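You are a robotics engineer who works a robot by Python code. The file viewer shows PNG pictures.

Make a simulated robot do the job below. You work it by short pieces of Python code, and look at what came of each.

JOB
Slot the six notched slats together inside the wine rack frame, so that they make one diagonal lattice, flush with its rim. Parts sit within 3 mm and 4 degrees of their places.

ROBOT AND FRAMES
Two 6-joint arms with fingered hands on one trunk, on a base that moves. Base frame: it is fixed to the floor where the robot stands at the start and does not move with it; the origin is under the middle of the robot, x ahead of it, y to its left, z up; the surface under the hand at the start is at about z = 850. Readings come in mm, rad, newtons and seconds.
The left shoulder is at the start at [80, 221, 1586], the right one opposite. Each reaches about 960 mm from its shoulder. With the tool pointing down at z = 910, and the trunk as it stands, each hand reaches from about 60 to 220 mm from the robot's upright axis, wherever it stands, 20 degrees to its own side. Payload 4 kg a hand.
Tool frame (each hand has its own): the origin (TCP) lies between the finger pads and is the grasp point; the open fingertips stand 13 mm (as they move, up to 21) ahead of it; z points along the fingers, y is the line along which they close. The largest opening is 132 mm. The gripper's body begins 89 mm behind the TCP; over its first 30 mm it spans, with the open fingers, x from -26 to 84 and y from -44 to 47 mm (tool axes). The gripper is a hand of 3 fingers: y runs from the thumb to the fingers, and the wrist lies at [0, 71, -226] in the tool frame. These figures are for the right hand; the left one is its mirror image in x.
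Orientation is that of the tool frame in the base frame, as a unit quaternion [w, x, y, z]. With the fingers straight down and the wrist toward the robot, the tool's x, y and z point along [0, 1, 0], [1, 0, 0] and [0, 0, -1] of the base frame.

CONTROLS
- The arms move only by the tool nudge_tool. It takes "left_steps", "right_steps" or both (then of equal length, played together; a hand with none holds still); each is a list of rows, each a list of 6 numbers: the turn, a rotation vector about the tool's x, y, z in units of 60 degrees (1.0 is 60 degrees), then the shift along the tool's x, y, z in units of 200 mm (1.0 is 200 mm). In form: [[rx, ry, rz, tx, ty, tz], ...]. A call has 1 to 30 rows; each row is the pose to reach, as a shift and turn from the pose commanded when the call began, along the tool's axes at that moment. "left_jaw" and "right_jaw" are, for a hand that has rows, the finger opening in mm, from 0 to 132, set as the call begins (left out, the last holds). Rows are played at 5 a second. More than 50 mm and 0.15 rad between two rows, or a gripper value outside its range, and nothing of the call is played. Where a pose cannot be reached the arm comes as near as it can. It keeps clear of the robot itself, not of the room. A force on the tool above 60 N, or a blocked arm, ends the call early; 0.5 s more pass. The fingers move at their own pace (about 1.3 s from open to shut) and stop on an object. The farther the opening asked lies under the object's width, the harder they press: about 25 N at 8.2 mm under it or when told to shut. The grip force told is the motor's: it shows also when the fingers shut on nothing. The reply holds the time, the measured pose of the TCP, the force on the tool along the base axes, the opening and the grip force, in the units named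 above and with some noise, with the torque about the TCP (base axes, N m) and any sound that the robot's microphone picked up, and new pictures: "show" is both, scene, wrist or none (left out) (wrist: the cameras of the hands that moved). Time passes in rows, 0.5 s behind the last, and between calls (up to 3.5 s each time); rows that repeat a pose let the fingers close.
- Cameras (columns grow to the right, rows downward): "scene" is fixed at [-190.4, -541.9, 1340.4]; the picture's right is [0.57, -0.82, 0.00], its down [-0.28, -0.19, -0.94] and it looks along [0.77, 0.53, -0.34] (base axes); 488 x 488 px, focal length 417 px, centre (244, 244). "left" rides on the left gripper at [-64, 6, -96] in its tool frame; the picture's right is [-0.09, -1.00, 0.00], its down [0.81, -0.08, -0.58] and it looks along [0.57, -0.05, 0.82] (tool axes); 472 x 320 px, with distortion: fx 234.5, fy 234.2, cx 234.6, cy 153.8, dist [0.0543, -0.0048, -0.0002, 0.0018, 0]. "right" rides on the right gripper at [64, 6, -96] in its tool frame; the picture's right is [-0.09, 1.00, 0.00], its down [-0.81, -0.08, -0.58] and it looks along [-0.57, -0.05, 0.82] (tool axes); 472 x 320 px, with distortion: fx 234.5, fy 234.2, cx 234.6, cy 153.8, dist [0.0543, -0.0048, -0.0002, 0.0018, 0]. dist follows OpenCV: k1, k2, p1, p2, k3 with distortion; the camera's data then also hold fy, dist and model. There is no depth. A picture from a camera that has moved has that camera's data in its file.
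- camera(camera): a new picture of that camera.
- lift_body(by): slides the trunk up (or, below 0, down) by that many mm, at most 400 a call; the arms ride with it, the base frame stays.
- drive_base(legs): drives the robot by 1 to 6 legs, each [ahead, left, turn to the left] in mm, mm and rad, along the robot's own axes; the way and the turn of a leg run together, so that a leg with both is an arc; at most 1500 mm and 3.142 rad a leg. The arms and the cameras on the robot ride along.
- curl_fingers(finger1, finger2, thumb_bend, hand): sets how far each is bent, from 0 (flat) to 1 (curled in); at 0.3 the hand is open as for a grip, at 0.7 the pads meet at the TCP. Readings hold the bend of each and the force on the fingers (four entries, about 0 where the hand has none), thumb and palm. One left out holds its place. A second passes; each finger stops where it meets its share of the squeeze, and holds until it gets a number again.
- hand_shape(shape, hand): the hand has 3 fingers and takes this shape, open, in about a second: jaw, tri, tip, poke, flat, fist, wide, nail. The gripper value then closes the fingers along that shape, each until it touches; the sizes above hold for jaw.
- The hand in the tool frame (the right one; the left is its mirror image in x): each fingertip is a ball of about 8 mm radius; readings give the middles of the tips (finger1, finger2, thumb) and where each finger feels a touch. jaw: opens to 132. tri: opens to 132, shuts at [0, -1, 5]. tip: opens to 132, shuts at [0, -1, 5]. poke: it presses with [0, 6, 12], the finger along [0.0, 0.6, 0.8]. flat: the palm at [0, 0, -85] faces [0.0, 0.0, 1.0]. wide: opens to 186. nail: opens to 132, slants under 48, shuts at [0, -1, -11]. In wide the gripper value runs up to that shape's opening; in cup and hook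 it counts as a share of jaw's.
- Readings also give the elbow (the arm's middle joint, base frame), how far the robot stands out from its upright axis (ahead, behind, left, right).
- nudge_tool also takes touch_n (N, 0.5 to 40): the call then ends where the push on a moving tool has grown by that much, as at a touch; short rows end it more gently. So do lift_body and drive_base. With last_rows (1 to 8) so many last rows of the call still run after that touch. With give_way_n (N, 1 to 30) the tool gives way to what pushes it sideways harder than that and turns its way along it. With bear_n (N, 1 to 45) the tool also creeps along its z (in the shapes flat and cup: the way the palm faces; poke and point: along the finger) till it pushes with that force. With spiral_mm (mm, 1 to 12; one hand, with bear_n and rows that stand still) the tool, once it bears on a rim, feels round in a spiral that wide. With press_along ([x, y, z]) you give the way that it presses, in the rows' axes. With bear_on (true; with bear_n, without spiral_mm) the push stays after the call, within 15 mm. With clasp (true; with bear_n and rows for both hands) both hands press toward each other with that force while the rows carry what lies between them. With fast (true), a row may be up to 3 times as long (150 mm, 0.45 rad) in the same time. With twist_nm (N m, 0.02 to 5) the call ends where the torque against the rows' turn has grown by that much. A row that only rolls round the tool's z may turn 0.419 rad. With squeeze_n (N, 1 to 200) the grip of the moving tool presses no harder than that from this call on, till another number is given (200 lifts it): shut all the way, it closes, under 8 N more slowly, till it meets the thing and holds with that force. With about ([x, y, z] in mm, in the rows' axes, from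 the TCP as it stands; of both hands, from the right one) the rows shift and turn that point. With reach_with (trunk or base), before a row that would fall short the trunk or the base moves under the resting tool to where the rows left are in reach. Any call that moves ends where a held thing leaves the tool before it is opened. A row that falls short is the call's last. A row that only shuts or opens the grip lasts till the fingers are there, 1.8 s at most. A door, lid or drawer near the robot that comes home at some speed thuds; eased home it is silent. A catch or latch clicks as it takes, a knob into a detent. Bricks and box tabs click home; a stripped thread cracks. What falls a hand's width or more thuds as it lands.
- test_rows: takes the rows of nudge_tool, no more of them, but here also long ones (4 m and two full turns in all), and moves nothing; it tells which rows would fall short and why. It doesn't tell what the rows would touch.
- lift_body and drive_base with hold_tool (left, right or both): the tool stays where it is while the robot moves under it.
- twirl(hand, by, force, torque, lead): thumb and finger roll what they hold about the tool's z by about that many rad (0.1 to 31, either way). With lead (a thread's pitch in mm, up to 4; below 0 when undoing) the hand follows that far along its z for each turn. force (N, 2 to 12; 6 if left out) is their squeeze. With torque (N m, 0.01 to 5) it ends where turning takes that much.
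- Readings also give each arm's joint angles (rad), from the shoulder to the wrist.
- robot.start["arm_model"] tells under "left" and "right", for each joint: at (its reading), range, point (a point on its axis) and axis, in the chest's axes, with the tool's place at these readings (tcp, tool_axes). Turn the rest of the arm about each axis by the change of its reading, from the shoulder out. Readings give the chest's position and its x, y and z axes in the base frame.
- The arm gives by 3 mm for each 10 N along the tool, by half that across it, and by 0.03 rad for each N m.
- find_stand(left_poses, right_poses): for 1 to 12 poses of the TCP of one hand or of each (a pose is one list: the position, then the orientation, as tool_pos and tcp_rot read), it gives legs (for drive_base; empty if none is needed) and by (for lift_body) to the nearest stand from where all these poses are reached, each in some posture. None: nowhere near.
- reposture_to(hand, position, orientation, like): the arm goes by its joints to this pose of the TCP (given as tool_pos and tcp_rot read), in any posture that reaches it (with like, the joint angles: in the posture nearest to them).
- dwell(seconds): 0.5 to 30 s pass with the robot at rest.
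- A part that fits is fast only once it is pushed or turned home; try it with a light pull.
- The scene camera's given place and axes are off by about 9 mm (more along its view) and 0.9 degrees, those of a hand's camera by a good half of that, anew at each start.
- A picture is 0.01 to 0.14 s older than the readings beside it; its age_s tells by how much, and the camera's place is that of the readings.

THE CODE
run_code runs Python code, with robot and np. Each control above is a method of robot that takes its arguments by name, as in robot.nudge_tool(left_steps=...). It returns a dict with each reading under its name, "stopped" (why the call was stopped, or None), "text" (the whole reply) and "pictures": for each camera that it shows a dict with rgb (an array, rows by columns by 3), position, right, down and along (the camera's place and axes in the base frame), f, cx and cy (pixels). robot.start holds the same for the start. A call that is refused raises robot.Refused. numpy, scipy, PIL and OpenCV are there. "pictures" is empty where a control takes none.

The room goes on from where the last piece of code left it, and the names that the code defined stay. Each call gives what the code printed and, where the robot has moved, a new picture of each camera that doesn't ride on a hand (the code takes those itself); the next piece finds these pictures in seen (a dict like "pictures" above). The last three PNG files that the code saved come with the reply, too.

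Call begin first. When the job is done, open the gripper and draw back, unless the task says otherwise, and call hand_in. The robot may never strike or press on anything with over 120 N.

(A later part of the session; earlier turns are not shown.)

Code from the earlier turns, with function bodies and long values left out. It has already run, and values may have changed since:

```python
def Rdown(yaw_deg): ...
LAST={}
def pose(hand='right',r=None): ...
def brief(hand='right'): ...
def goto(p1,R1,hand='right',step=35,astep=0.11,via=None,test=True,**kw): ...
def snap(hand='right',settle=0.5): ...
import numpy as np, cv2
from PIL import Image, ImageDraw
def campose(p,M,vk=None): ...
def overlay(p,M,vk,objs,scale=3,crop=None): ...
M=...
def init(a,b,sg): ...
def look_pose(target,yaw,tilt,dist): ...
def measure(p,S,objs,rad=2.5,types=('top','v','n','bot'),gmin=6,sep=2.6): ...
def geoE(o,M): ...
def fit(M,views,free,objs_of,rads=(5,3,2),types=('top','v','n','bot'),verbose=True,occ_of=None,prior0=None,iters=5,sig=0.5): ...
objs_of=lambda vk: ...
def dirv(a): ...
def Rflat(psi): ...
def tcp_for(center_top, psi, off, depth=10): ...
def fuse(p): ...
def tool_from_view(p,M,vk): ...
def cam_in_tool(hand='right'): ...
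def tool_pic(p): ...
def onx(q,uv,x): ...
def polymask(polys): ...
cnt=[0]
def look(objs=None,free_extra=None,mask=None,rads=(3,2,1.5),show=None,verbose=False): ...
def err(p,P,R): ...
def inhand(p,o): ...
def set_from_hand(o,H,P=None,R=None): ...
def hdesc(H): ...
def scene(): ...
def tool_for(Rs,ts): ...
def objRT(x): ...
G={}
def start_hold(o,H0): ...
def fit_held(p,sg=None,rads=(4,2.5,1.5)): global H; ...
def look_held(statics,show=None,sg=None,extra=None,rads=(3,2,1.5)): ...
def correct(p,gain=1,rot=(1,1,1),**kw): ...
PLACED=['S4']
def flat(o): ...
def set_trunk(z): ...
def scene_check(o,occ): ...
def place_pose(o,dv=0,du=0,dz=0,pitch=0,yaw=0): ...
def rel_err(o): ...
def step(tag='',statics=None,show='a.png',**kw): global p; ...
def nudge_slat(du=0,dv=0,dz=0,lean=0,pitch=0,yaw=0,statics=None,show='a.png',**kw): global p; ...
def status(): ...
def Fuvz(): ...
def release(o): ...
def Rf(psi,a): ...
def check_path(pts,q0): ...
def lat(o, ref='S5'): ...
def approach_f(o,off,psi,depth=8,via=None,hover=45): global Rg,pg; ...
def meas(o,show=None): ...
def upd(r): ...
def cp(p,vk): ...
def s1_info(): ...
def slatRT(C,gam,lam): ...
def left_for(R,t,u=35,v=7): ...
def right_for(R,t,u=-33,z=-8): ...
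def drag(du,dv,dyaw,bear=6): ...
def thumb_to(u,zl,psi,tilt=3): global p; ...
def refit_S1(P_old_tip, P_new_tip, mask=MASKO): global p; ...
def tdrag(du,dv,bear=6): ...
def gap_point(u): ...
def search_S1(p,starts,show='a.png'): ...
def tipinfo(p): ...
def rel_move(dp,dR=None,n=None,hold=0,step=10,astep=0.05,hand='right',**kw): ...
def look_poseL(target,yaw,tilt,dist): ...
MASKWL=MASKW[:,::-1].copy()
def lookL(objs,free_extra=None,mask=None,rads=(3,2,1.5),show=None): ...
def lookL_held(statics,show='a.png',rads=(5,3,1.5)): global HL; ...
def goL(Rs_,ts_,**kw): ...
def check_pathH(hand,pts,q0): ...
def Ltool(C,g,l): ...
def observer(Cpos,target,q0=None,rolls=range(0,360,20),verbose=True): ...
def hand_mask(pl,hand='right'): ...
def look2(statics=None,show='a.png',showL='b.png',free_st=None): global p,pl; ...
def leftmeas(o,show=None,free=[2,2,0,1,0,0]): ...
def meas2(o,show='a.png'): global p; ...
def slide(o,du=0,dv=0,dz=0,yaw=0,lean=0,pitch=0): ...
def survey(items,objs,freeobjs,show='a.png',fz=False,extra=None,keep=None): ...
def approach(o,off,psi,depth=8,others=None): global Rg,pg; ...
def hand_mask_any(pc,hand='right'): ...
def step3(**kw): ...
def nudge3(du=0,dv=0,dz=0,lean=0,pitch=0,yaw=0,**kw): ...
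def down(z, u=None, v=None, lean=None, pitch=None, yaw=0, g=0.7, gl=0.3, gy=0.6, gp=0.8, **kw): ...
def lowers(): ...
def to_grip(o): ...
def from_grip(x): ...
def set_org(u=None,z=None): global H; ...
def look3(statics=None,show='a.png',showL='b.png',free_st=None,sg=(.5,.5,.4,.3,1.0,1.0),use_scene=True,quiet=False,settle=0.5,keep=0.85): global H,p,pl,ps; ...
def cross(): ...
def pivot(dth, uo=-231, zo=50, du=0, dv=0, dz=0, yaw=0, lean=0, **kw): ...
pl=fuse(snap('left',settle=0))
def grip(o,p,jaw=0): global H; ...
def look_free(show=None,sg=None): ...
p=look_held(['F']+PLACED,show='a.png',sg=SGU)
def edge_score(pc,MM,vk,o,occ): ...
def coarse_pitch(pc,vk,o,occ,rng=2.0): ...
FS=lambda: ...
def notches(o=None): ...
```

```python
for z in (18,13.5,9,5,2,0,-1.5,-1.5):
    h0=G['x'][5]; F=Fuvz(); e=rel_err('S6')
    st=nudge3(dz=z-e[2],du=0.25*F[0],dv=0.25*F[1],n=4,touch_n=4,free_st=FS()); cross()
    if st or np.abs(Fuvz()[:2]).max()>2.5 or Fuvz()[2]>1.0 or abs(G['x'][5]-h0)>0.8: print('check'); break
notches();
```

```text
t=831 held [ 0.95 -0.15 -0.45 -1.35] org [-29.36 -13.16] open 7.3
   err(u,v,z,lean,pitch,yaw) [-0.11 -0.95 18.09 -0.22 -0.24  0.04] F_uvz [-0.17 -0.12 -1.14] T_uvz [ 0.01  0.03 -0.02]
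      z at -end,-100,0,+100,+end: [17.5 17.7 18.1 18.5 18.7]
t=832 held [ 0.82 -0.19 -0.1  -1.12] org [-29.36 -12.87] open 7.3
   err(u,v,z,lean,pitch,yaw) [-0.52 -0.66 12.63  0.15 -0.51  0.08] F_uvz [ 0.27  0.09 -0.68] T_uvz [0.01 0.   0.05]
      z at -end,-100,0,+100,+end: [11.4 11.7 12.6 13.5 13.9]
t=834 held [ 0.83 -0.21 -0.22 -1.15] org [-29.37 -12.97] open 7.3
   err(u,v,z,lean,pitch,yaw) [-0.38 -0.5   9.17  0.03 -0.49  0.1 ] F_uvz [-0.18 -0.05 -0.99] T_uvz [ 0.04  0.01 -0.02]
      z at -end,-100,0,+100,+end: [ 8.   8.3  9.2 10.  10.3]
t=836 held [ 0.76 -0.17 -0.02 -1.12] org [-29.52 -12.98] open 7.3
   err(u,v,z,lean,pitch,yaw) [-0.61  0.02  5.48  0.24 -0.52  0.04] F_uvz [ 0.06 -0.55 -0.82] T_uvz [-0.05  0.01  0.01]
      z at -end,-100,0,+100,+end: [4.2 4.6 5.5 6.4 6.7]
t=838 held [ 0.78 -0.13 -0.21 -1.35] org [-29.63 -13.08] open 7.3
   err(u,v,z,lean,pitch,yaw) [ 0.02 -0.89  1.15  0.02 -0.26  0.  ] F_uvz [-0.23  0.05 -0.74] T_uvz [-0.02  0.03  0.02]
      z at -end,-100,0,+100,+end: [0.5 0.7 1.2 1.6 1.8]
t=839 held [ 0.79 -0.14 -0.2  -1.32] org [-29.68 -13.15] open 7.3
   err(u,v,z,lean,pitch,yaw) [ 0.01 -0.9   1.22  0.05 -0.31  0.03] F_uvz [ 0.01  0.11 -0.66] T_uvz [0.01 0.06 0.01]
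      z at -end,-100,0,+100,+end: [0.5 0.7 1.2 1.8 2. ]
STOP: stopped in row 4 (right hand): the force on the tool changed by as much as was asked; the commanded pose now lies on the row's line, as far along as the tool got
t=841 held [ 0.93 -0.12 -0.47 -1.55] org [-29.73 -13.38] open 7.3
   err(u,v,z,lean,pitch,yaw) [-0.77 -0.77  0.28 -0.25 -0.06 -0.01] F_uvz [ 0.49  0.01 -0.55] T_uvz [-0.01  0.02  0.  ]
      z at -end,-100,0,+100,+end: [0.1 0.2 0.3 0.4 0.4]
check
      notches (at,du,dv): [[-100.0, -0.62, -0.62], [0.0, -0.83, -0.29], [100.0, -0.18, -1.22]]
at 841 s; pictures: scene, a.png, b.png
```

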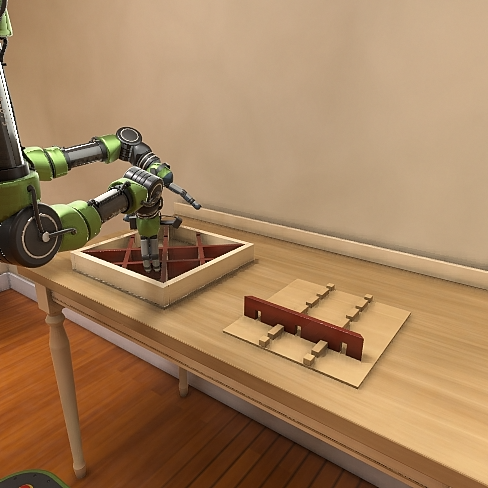

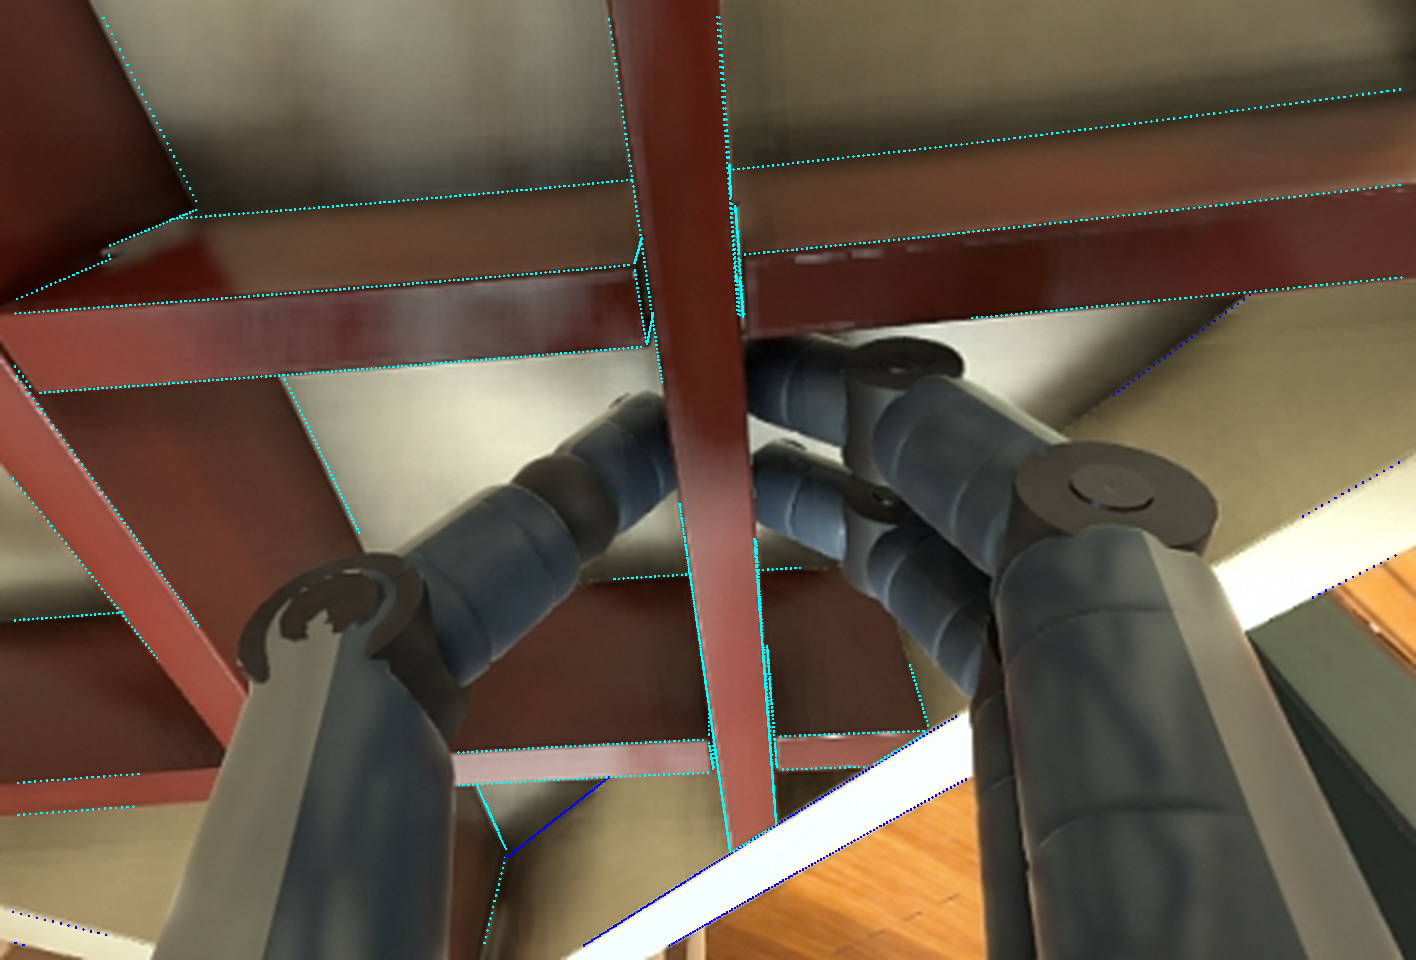

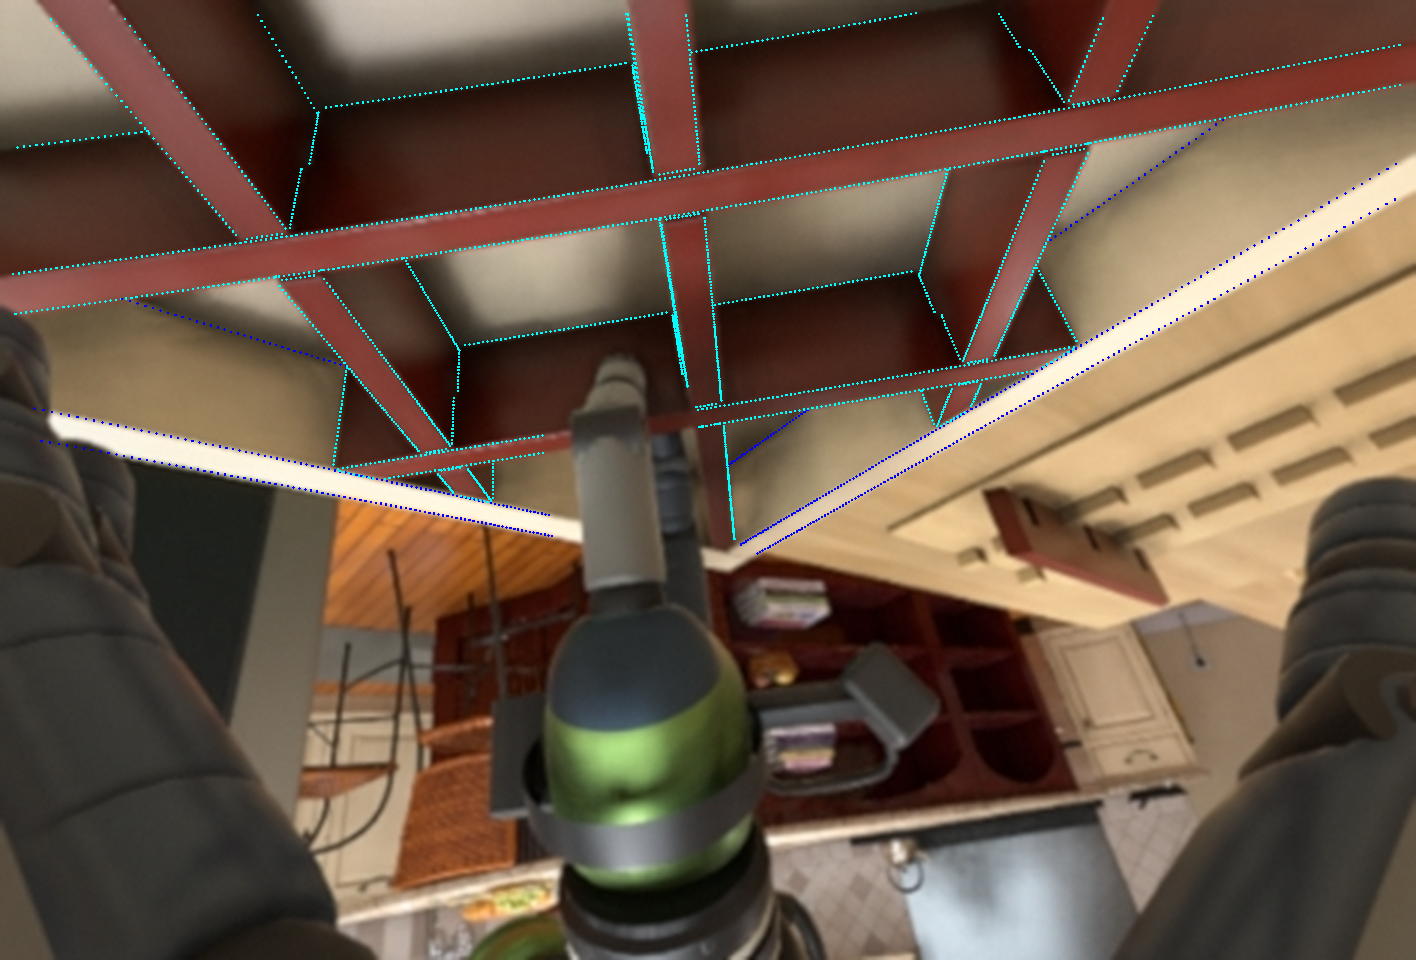

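```python
release('S6'); brief()
for o in PLACED: flat(o)
def both(objs=None,fz=False):
    global p,pl
    p=look(objs=['F']+PLACED,show='a.png')
    pl=fuse(snap('left',settle=0)); pl['mask']=MASKWL|hand_mask(pl); cnt[0]+=1; vl='k%d'%cnt[0]
    fr={'v_'+vl:[.6,.6,.6,1.5,1.5,1.5],'v_'+p['vk']:[.45,.45,.45,1.1,1.1,1.1]}; fr.update({o:[1,1,0,.4,0,0] for o in PLACED})
    SD,det=fit(M,{vl:pl,p['vk']:p},fr,lambda k:['F']+PLACED,rads=(3,2,1.5),verbose=False); lowers()
    Image.fromarray(overlay(pl,M,vl,['F']+PLACED,3)).save('b.png')
both()
r=rel_move([0,0,50],step=15)
Rs,ts=place_pose('S2'); print(ts)
for C in ((835,500,1040),(820,490,1030),(790,520,1040),(760,540,1040),(700,560,1050)):
    print(C); o_=observer(C,(691,358,925),rolls=range(170,250,20))
```

```text
right pos [526.1 241.  897.5] F [-0.6, -0.3, 0.4] T [0.0, -0.02, 0.01] open 24.2 gf 0.0 q [-0.244, -0.07, 0.0, 1.758, 0.346, -1.068, 2.546] stopped None
released [-1.55 -0.11 -0.11  0.06  0.05 -0.11]
None
right pos [526.5 241.3 948.7] F [0.3, 1.3, -0.3] T [-0.03, 0.0, -0.01] open 24.2 gf 0.1 q [-0.243, -0.059, 0.0, 1.894, 0.325, -1.206, 2.597] stopped None
      S4 in S5 axes [-0.21 -0.29 -0.08] lean 0.0;      S5 in S5 axes [ 0.86 -0.4   0.04] lean 0.0;      S1 in S5 axes [ 0.75  0.13 -0.03] lean 0.0;      S3 in S5 axes [-0.14  0.22 -0.03] lean 0.0;      S6 in S5 axes [-0.41 -0.65  0.14] lean 0.0;
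[690.88 357.64 906.13]
(835, 500, 1040)
(820, 490, 1030)
(790, 520, 1040)
170 0.37 [739.29 437.53 977.49] tips [836.07 381.48 969.58] [645.48 496.52 994.48] wrist [ 745.9   540.59 1190.68] [-0.02  0.77  0.    0.72  0.64 -1.17  2.63]
190 0.54 [740.24 436.88 977.58] tips [ 823.17  365.78 1002.8 ] [658.57 511.97 961.44] wrist [ 716.57  573.38 1169.74] [ 0.04  0.65  0.    0.88  0.92 -1.19  2.28]
210 0.51 [741.   436.12 978.01] tips [ 799.98  358.38 1033.2 ] [681.86 519.13 931.31] wrist [ 700.04  606.19 1137.74] [ 0.09  0.61  0.    0.85  1.22 -1.26  1.86]
230 0.26 [741.47 435.33 978.71] tips [ 769.29  360.16 1057.1 ] [712.53 517.14 907.72] wrist [ 698.32  635.08 1098.54] [ 0.14  0.68  0.    0.59  1.47 -1.43  1.39]
(760, 540, 1040)
170 0.15 [725.19 448.93 978.55] tips [830.64 411.68 970.62] [622.15 489.72 995.52] wrist [ 713.44  553.61 1190.73] [ 0.    0.62  0.    0.98  0.57 -1.17  2.85]
190 0.52 [726.25 448.47 978.65] tips [ 821.    394.21 1004.06] [632.03 506.98 962.27] wrist [ 678.46  580.19 1169.65] [ 0.05  0.51  0.    1.12  0.85 -1.12  2.48]
210 0.78 [727.13 447.87 979.07] tips [ 799.7   382.95 1034.65] [653.47 518.02 931.95] wrist [ 656.02  609.05 1137.44] [ 0.11  0.45  0.    1.12  1.17 -1.14  2.04]
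230 0.64 [727.74 447.19 979.78] tips [ 769.3   379.28 1058.71] [683.88 521.49 908.2 ] wrist [ 648.83  636.71 1097.98] [ 0.16  0.46  0.    0.98  1.47 -1.28  1.57]
(700, 560, 1050)
190 0.14 [696.6  463.76 986.7 ] tips [ 803.55  441.32 1011.77] [588.83 490.21 970.76] wrist [ 609.87  570.1  1179.8 ] [ 0.04  0.3   0.    1.46  0.6  -1.    2.87]
210 0.64 [697.63 463.45 987.13] tips [ 786.8   423.36 1041.99] [605.77 508.   940.8 ] wrist [ 579.56  591.14 1147.98] [ 0.08  0.21  0.    1.49  0.96 -0.9   2.36]
230 0.85 [698.42 462.98 987.83] tips [ 759.05  409.89 1065.76] [633.6  521.28 917.34] wrist [ 564.12  615.96 1108.99] [ 0.14  0.18  0.    1.42  1.37 -0.97  1.79]
at 848 s; pictures: scene, a.png, b.png
```

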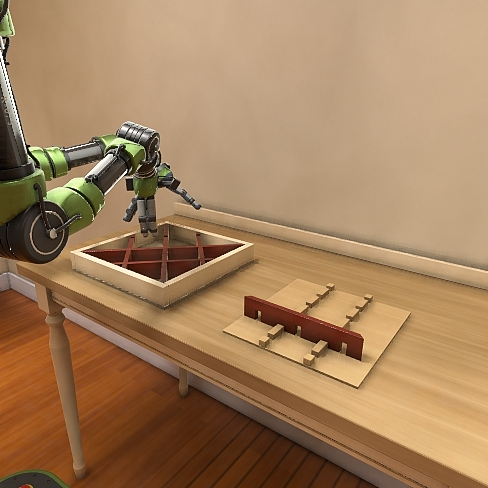

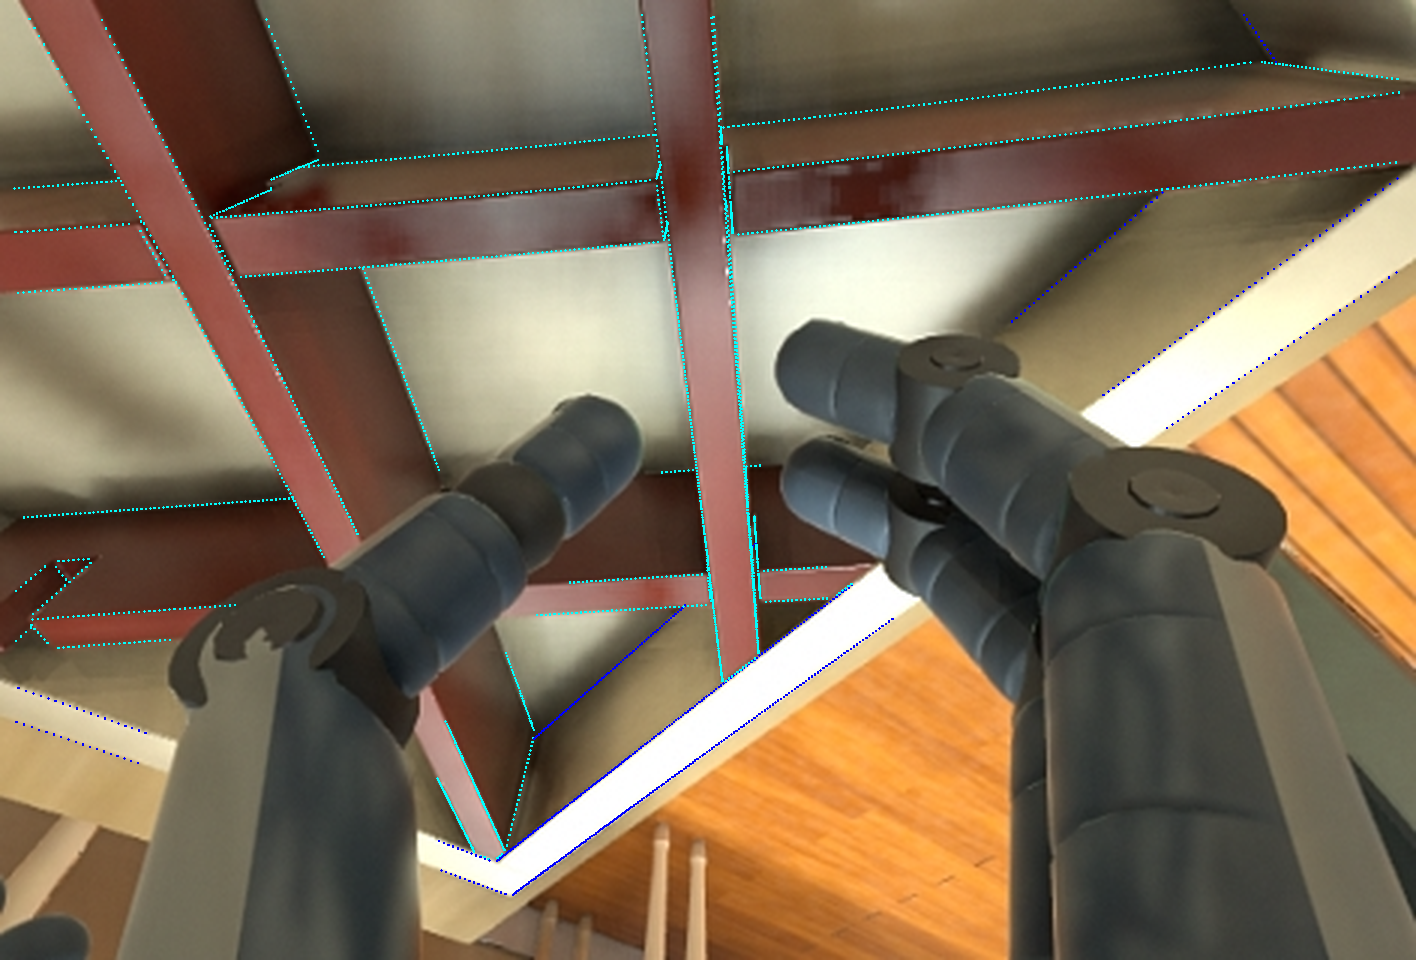

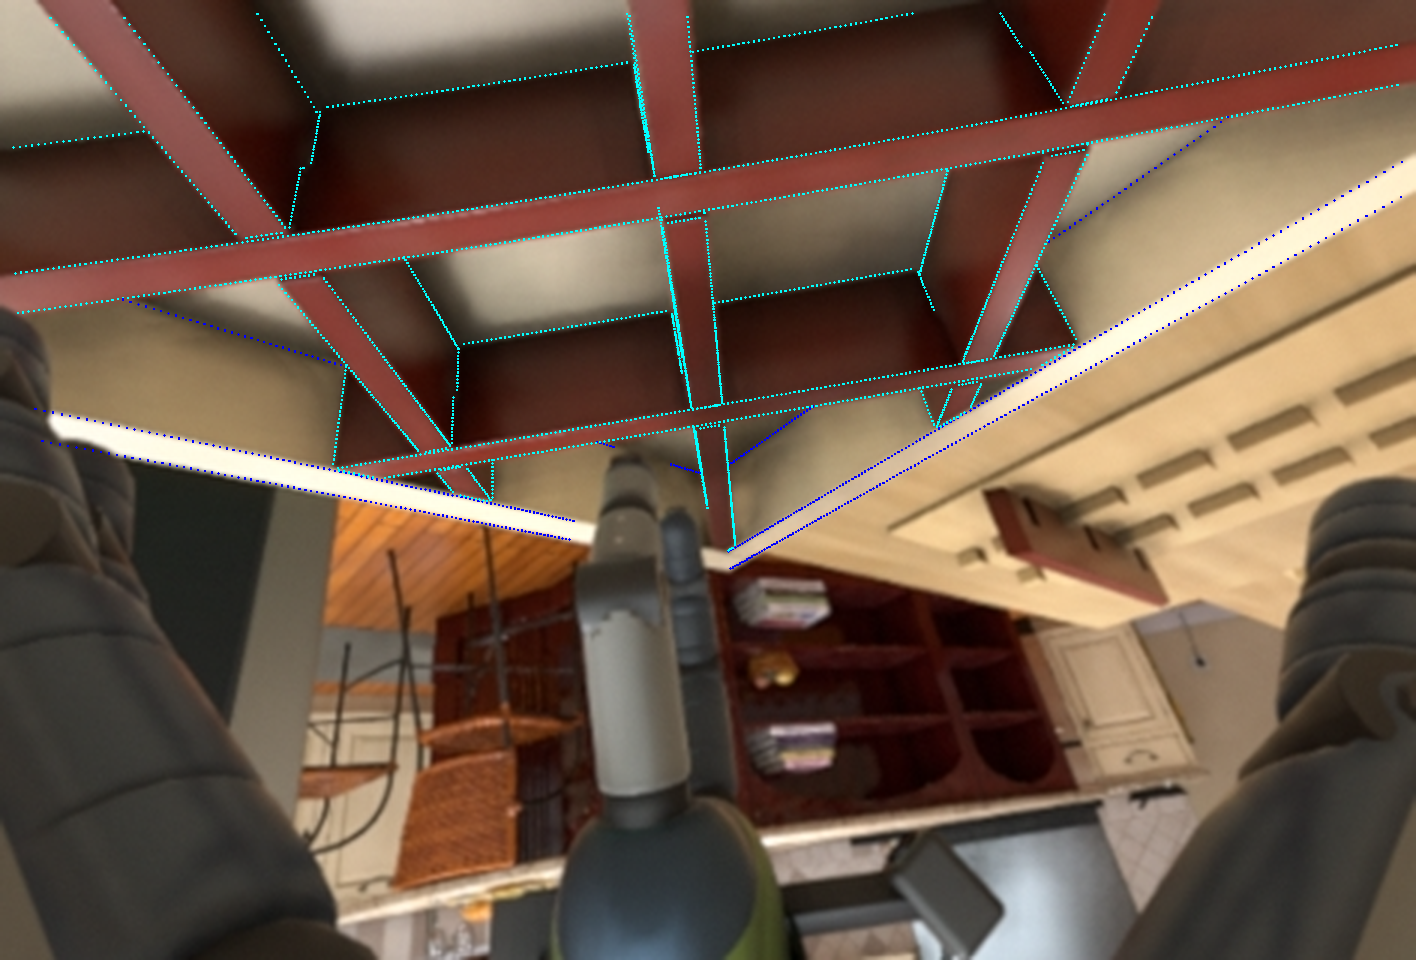

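```python
ps=scene(); Rc,C,_=campose(ps,M,None)
for u,v in ((178,215),(300,243),(485,288)):
    d=Rc@np.array([(u-ps['cx'])/ps['f'],(v-ps['cy'])/ps['f'],1]); print('table back edge',C+d*(850-C[2])/d[2])
ob=observer((785,530,1048),(691,358,925),rolls=(190,))[0]
PL0,RL0=pose('left'); print(check_pathH('left',[(PL0,RL0),(ob[2],ob[3])],LAST['left_joint angles'])[0])
```

```text
table back edge [1015.79  611.87  850.  ]
table back edge [1019.96   61.61  850.  ]
table back edge [1006.82 -490.29  850.  ]
190 0.63 [739.8  445.45 984.06] tips [ 825.88  378.09 1009.  ] [654.72 516.72 968.26] wrist [ 708.09  577.96 1177.84] [ 0.04  0.61  0.    0.97  0.88 -1.18  2.34]
[0.58 0.6  0.61 0.63 0.63]
at 848 s; pictures: none, as the robot has not moved
```

```python
r=goto(ob[2],ob[3],hand='left',via=[(PL0+[20,30,15],RL0)],step=22,astep=0.07); brief('left')
psi=M['S2'][3]+90; pg=tcp_for(M['S2'][:3],psi,-30.5,8); P0,R0=pose()
print(check_pathH('right',[(P0,R0),(pg+[0,0,75],Rdown(psi)),(pg,Rdown(psi))],LAST['right_joint angles'])[0])
goto(pg+[0,0,90],Rdown(psi),step=25,astep=0.07)
p=approach('S2',-30.5,psi)
```

```text
left pos [738.9 445.5 983.5] F [-0.6, -0.1, 1.0] T [-0.03, 0.01, -0.03] open 184.5 gf 0.0 q [0.04, 0.599, 0.0, 0.993, 0.881, -1.185, 2.349] stopped None
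[0.25 0.23 0.23 0.23 0.25 0.27 0.3  0.34 0.39 0.45 0.52 0.57 0.62]
err [  1.69   1.47 -29.8 ] [-4.21 -4.12 -3.02] dv [-0.21 -0.2  -0.15 -0.37  0.79  0.06] [ 511.58 -197.4   905.25   87.84]
err [ -0.43  -0.72 -21.04] [ 0.73 -0.58  1.68] dv [ 0.27 -0.26 -0.2  -0.49 -0.76 -0.2 ] [ 510.92 -196.76  905.25   87.92]
err [  0.52   0.28 -23.6 ] [ 1.02 -2.2   1.83] dv [ 0.21  0.02  0.09  0.15  0.58 -0.09] [ 510.41 -196.81  905.25   87.94]
err [-0.29  0.32 -0.13] [ 0.4  -0.55  1.97] dv [-0.18 -0.01  0.17  0.05 -1.03  0.08] [ 510.83 -196.79  905.25   87.92]
err [-0.28  0.3  -0.13] [ 0.39 -0.58  1.95] [ 510.83 -196.79  905.25   87.92   -0.2     0.17]
right pos [ 513.  -167.   896.8] F [0.5, 0.7, -0.4] T [-0.02, 0.07, -0.02] open 24.2 gf 0.1 q [0.71, 0.105, 0.0, 1.564, 0.457, -1.129, 2.388] stopped None
at 864 s; pictures: scene, b.png
```

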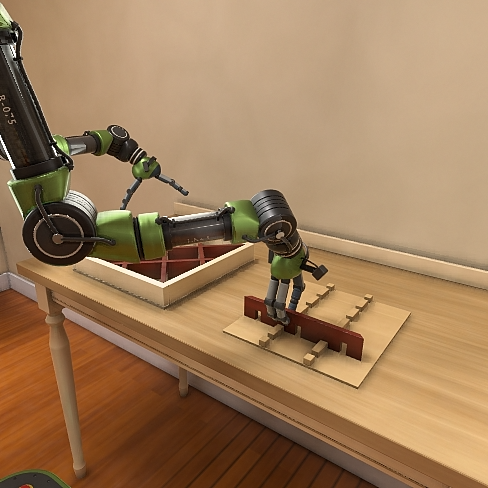

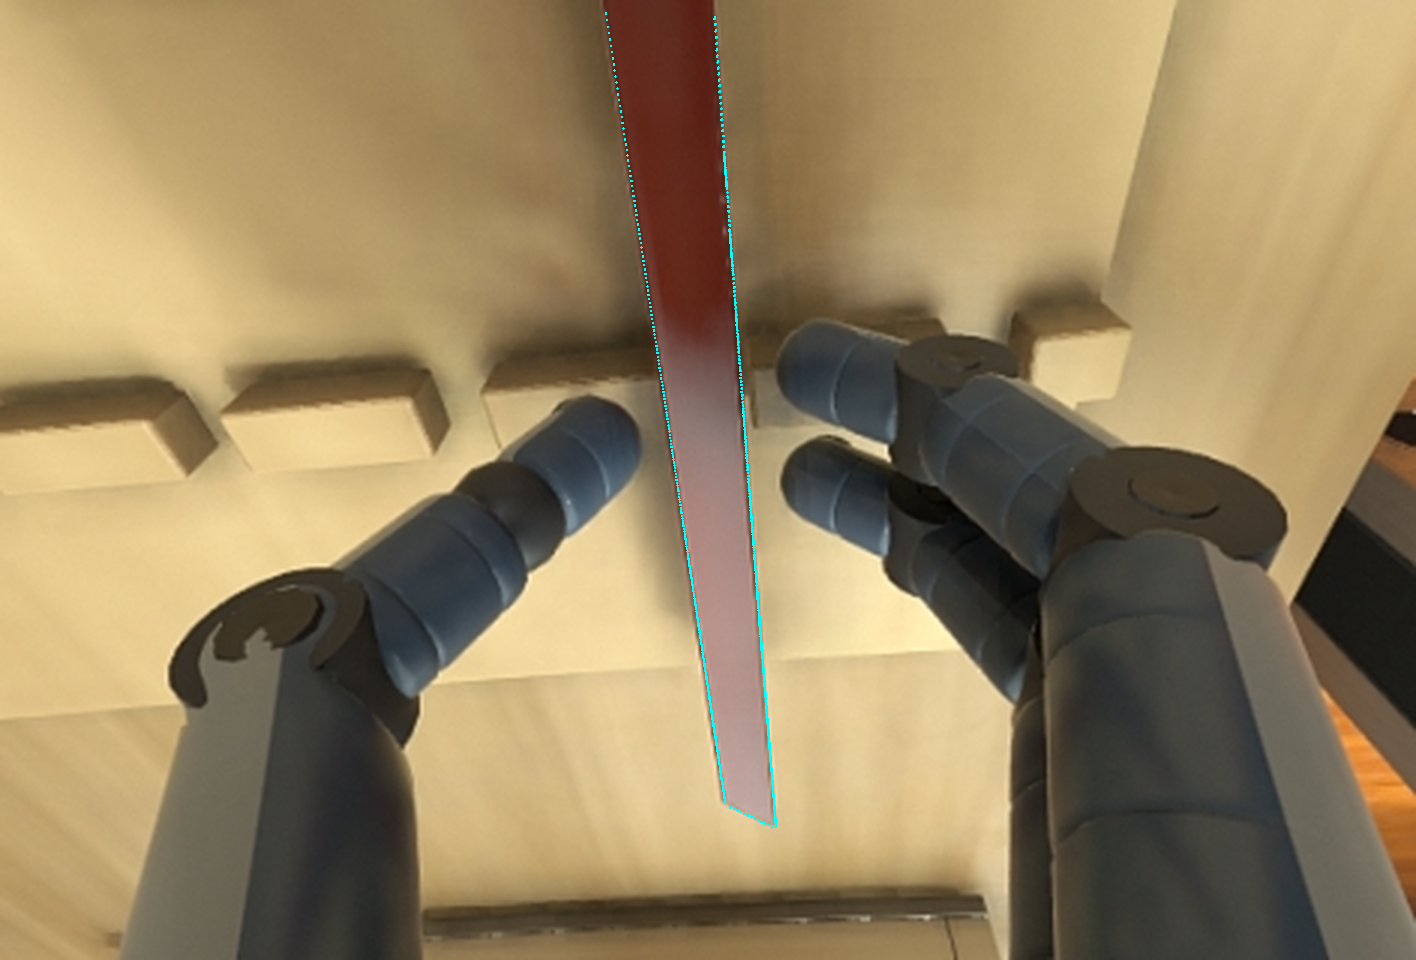

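```python
grip('S2',p,jaw=1.5)
SG2=[0.1,1.5,0.15,1,0.5,0.3]
p=look_free('a.png',sg=[0.3,1.5,0.15,1,0.3,0.3])
for d in ([0,0,8],[0.8,0,20],[0,0,30],[0,0,28]):
    r=rel_move(d,n=5,touch_n=4); print(r['stopped']); brief()
    p=look_free('b.png',sg=SG2)
    if r['stopped']: break
ps,Mi=scene_check('S2',[])
P0,R0=pose('right')
Pt,Rtg=tool_for(*place_pose('S2',dz=88,dv=15))
print(Pt,check_pathH('right',[(P0,R0),(Pt,Rtg),tool_for(*place_pose('S2',dz=0))],LAST['right_joint angles']))
```

```text
before [  0.     0.59   3.5   -0.18   0.24   0.15  30.24   0.   -11.28 180.  ]
right pos [ 513.9 -166.4  895.7] F [-0.8, 0.7, -0.3] T [-0.01, -0.02, -0.02] open 10.1 gf 25.2 q [0.71, 0.105, 0.0, 1.562, 0.457, -1.129, 2.388] stopped None
[[11.7, 7.6, 3.8], [-12.2, 6.5, 4.3], [-0.2, -5.3, 3.0]] [11.6, 11.7, 0.1, 0.0, 22.8, 0.0]
held [-0.07  2.04  3.46 -0.18 -0.69 -0.67] res 0.20 [ 510.07 -196.58  903.96   87.92    0.85   -0.69]
None
right pos [ 512.7 -167.4  904.5] F [0.3, -0.4, -0.8] T [0.01, 0.01, 0.04] open 10.0 gf 24.8 q [0.714, 0.103, 0.0, 1.588, 0.456, -1.15, 2.398] stopped None
held [-0.01  2.06  3.45 -0.24 -0.8  -1.64] res 0.16 [ 509.06 -197.06  911.49   87.98    0.97   -1.64]
None
right pos [ 513.1 -165.5  924. ] F [0.2, -0.1, -0.2] T [0.04, -0.01, -0.01] open 10.1 gf 24.9 q [0.712, 0.106, 0.0, 1.641, 0.443, -1.201, 2.426] stopped None
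held [ 0.02  2.02  3.56 -0.18 -0.86 -1.85] res 0.16 [ 510.01 -196.77  932.5    87.92    0.97   -1.89]
None
right pos [ 514.  -165.8  954. ] F [-0.2, 0.1, -0.5] T [0.02, 0.01, 0.02] open 10.1 gf 24.9 q [0.712, 0.115, 0.0, 1.717, 0.431, -1.278, 2.463] stopped None
held [ 0.02  2.02  3.57 -0.15 -0.86 -1.66] res 0.18 [ 510.66 -196.56  961.27   87.9     1.     -1.68]
None
right pos [ 512.4 -167.3  983.4] F [0.1, -0.6, 0.0] T [0.03, -0.01, 0.02] open 10.1 gf 25.1 q [0.712, 0.129, 0.0, 1.782, 0.422, -1.351, 2.498] stopped None
held [ 0.01  1.25  3.52 -0.09 -0.57 -1.5 ] res 0.21 [ 510.2  -197.5   990.43   87.79    0.65   -1.57]
scene [ 510.2  -197.5   990.43   87.79    0.65   -1.57] [ 510.22 -197.53  991.08   87.79    0.63   -0.69] [0.1  0.1  0.3  0.05 0.1  0.25]
[660.   370.23 986.38] (array([0.45, 0.42, 0.4 , 0.39, 0.36, 0.33, 0.3 , 0.27, 0.25, 0.23, 0.22, 0.22, 0.23, 0.24, 0.26, 0.28, 0.31]), array([[ 0.63,  0.1 ,  0.  ,  1.81,  0.41, -1.34,  2.52],
       [ 0.54,  0.07,  0.  ,  1.84,  0.39, -1.34,  2.55],
       [ 0.45,  0.05,  0.  ,  1.87,  0.37, -1.33,  2.58],
       [ 0.36,  0.05,  0.  ,  1.88,  0.35, -1.31,  2.61],
       [ 0.26,  0.04,  0.  ,  1.88,  0.33, -1.3 ,  2.64],
       [ 0.17,  0.05,  0.  ,  1.87,  0.3 , -1.29,  2.68],
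       [ 0.08,  0.07,  0.  ,  1.85,  0.28, -1.28,  2.71],
       [-0.01,  0.1 ,  0.  ,  1.82,  0.26, -1.26,  2.73],
       [-0.09,  0.13,  0.  ,  1.77,  0.25, -1.25,  2.75],
       [-0.17,  0.18,  0.  ,  1.72,  0.23, -1.23,  2.77],
       [-0.24,  0.23,  0.  ,  1.65,  0.22, -1.21,  2.78],
       [-0.3 ,  0.28,  0.  ,  1.57,  0.22, -1.19,  2.78],
       [-0.36,  0.35,  0.  ,  1.48,  0.22, -1.16,  2.78],
       [-0.42,  0.42,  0.  ,  1.38,  0.22, -1.12,  2.76],
       [-0.42,  0.43,  0.  ,  1.28,  0.23, -1.03,  2.74],
       [-0.42,  0.44,  0.  ,  1.17,  0.24, -0.94,  2.72],
       [-0.43,  0.47,  0.  ,  1.04,  0.26, -0.84,  2.69]]))
at 875 s; pictures: scene, a.png, b.png
```

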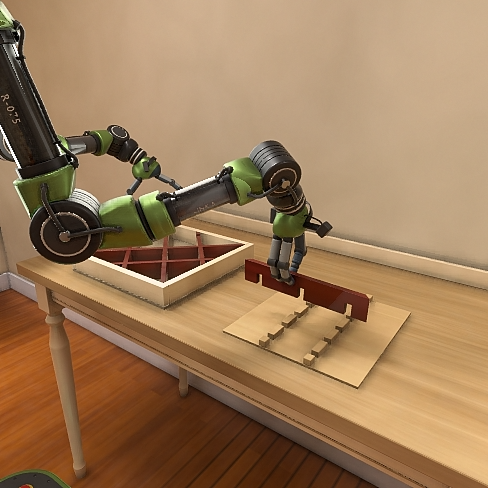

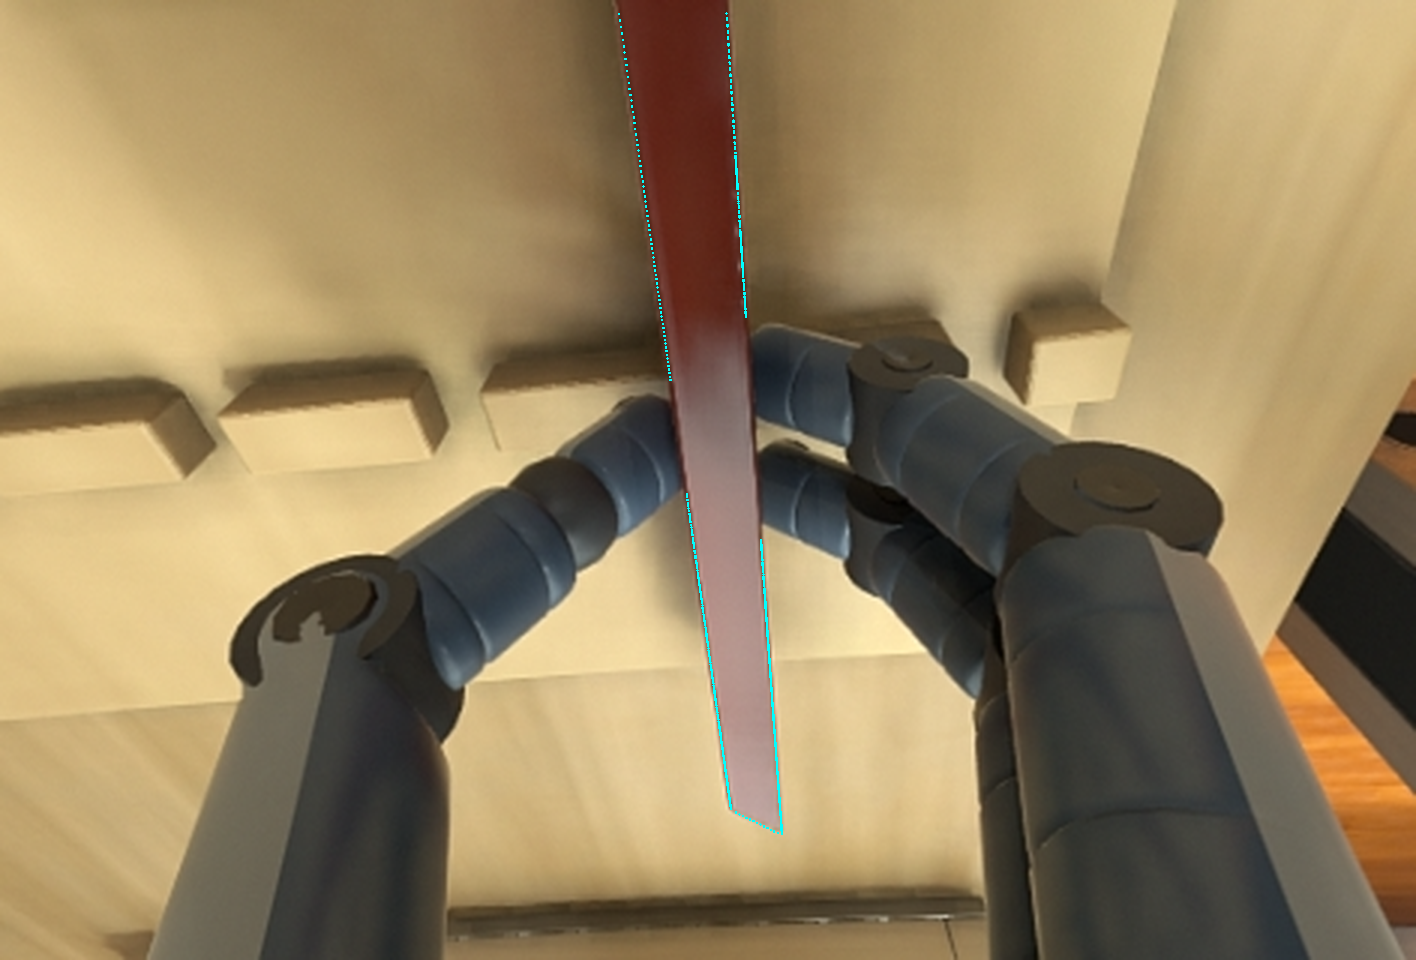

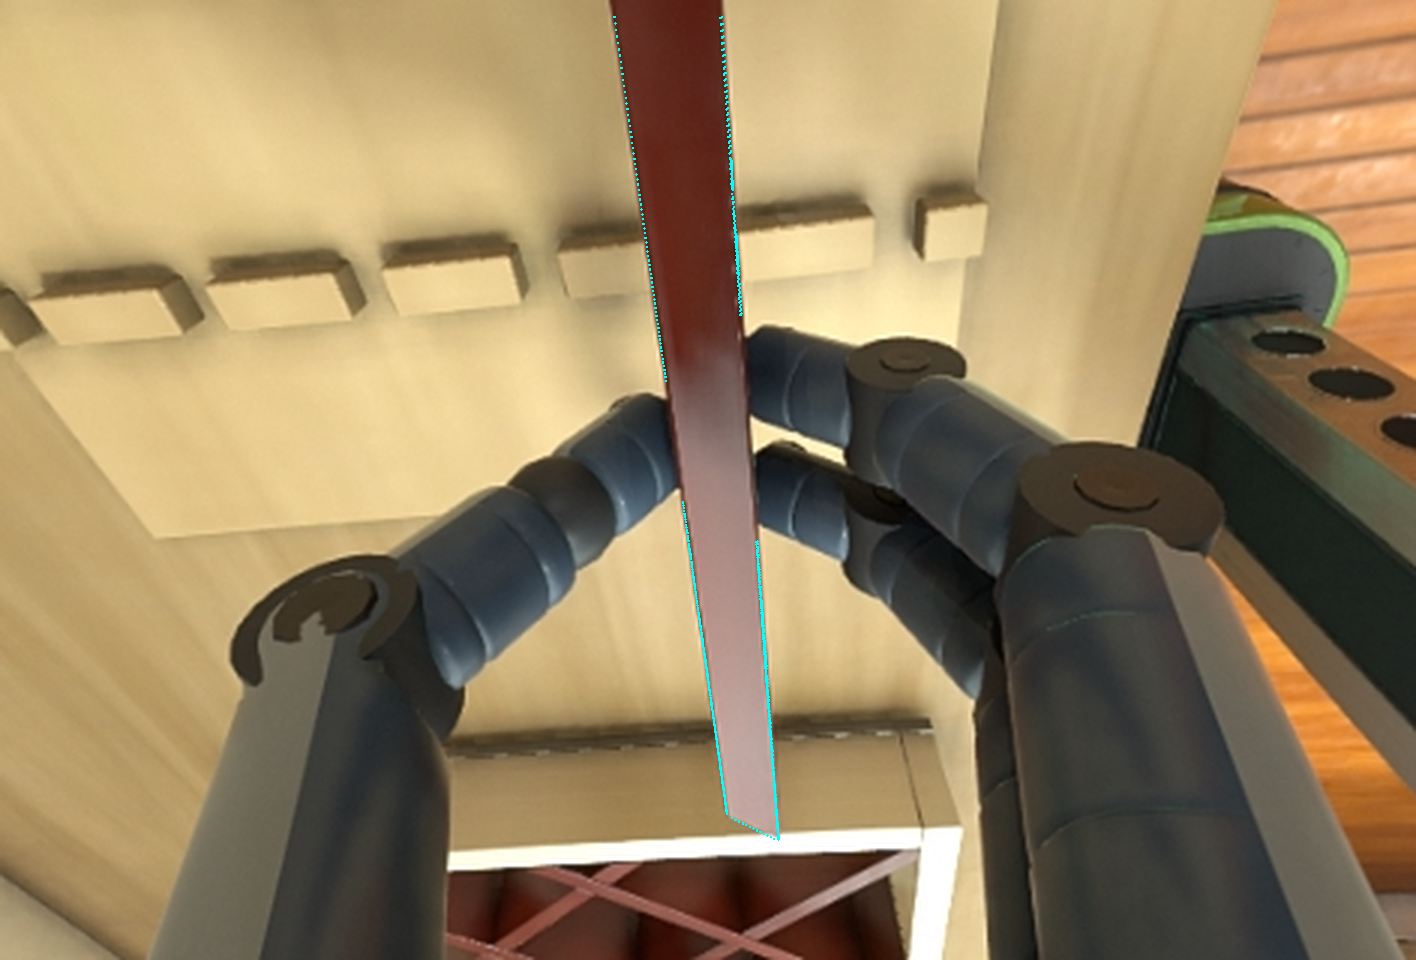

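```python
G['x'][5]+=0.8; set_org(z=-12.4)
Pt,Rtg=tool_for(*place_pose('S2',dz=88,dv=15))
r=goto(Pt,Rtg,step=18,astep=0.035); brief(); brief('left')
look3(keep=0.3); look3(keep=0.3,free_st=FS()); look3(keep=0.5,free_st=FS()); notches();
```

```text
right pos [660.5 370.5 982.5] F [-1.2, 1.0, -0.9] T [-0.03, 0.01, 0.04] open 10.2 gf 25.2 q [-0.414, 0.407, 0.0, 1.398, 0.232, -1.131, 2.758] stopped None
left pos [739.  445.1 982.9] F [-0.2, -0.1, -0.2] T [-0.01, -0.04, 0.0] open 184.5 gf 0.1 q [0.038, 0.595, 0.0, 0.998, 0.881, -1.187, 2.351] stopped None
t=884 held [ 1.21 -0.18 -0.28  0.31] org [ 31.25 -11.9 ] open 10.2
   err(u,v,z,lean,pitch,yaw) [-1.86 14.01 86.21 -0.37  1.39  0.51] F_uvz [-0.04 -0.   -0.91] T_uvz [-0.01 -0.06  0.01]
t=885 held [ 1.21 -0.17 -0.28  0.12] org [ 31.09 -11.37] open 10.2
   err(u,v,z,lean,pitch,yaw) [-2.08 13.92 86.1  -0.38  1.31  0.39] F_uvz [-0.13 -0.01 -0.92] T_uvz [ 0.01 -0.03 -0.01]
t=885 held [ 1.22 -0.17 -0.26 -1.4 ] org [ 31.61 -12.44] open 10.2
   err(u,v,z,lean,pitch,yaw) [-1.58 13.8  86.29 -0.38 -0.21  0.4 ] F_uvz [-0.28 -0.05 -1.11] T_uvz [0.01 0.02 0.01]
      notches (at,du,dv): [[-100.0, -0.02, 0.97], [0.0, 0.02, 0.2], [100.0, 0.14, -0.29]]
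at 885 s; pictures: scene, a.png, b.png
```

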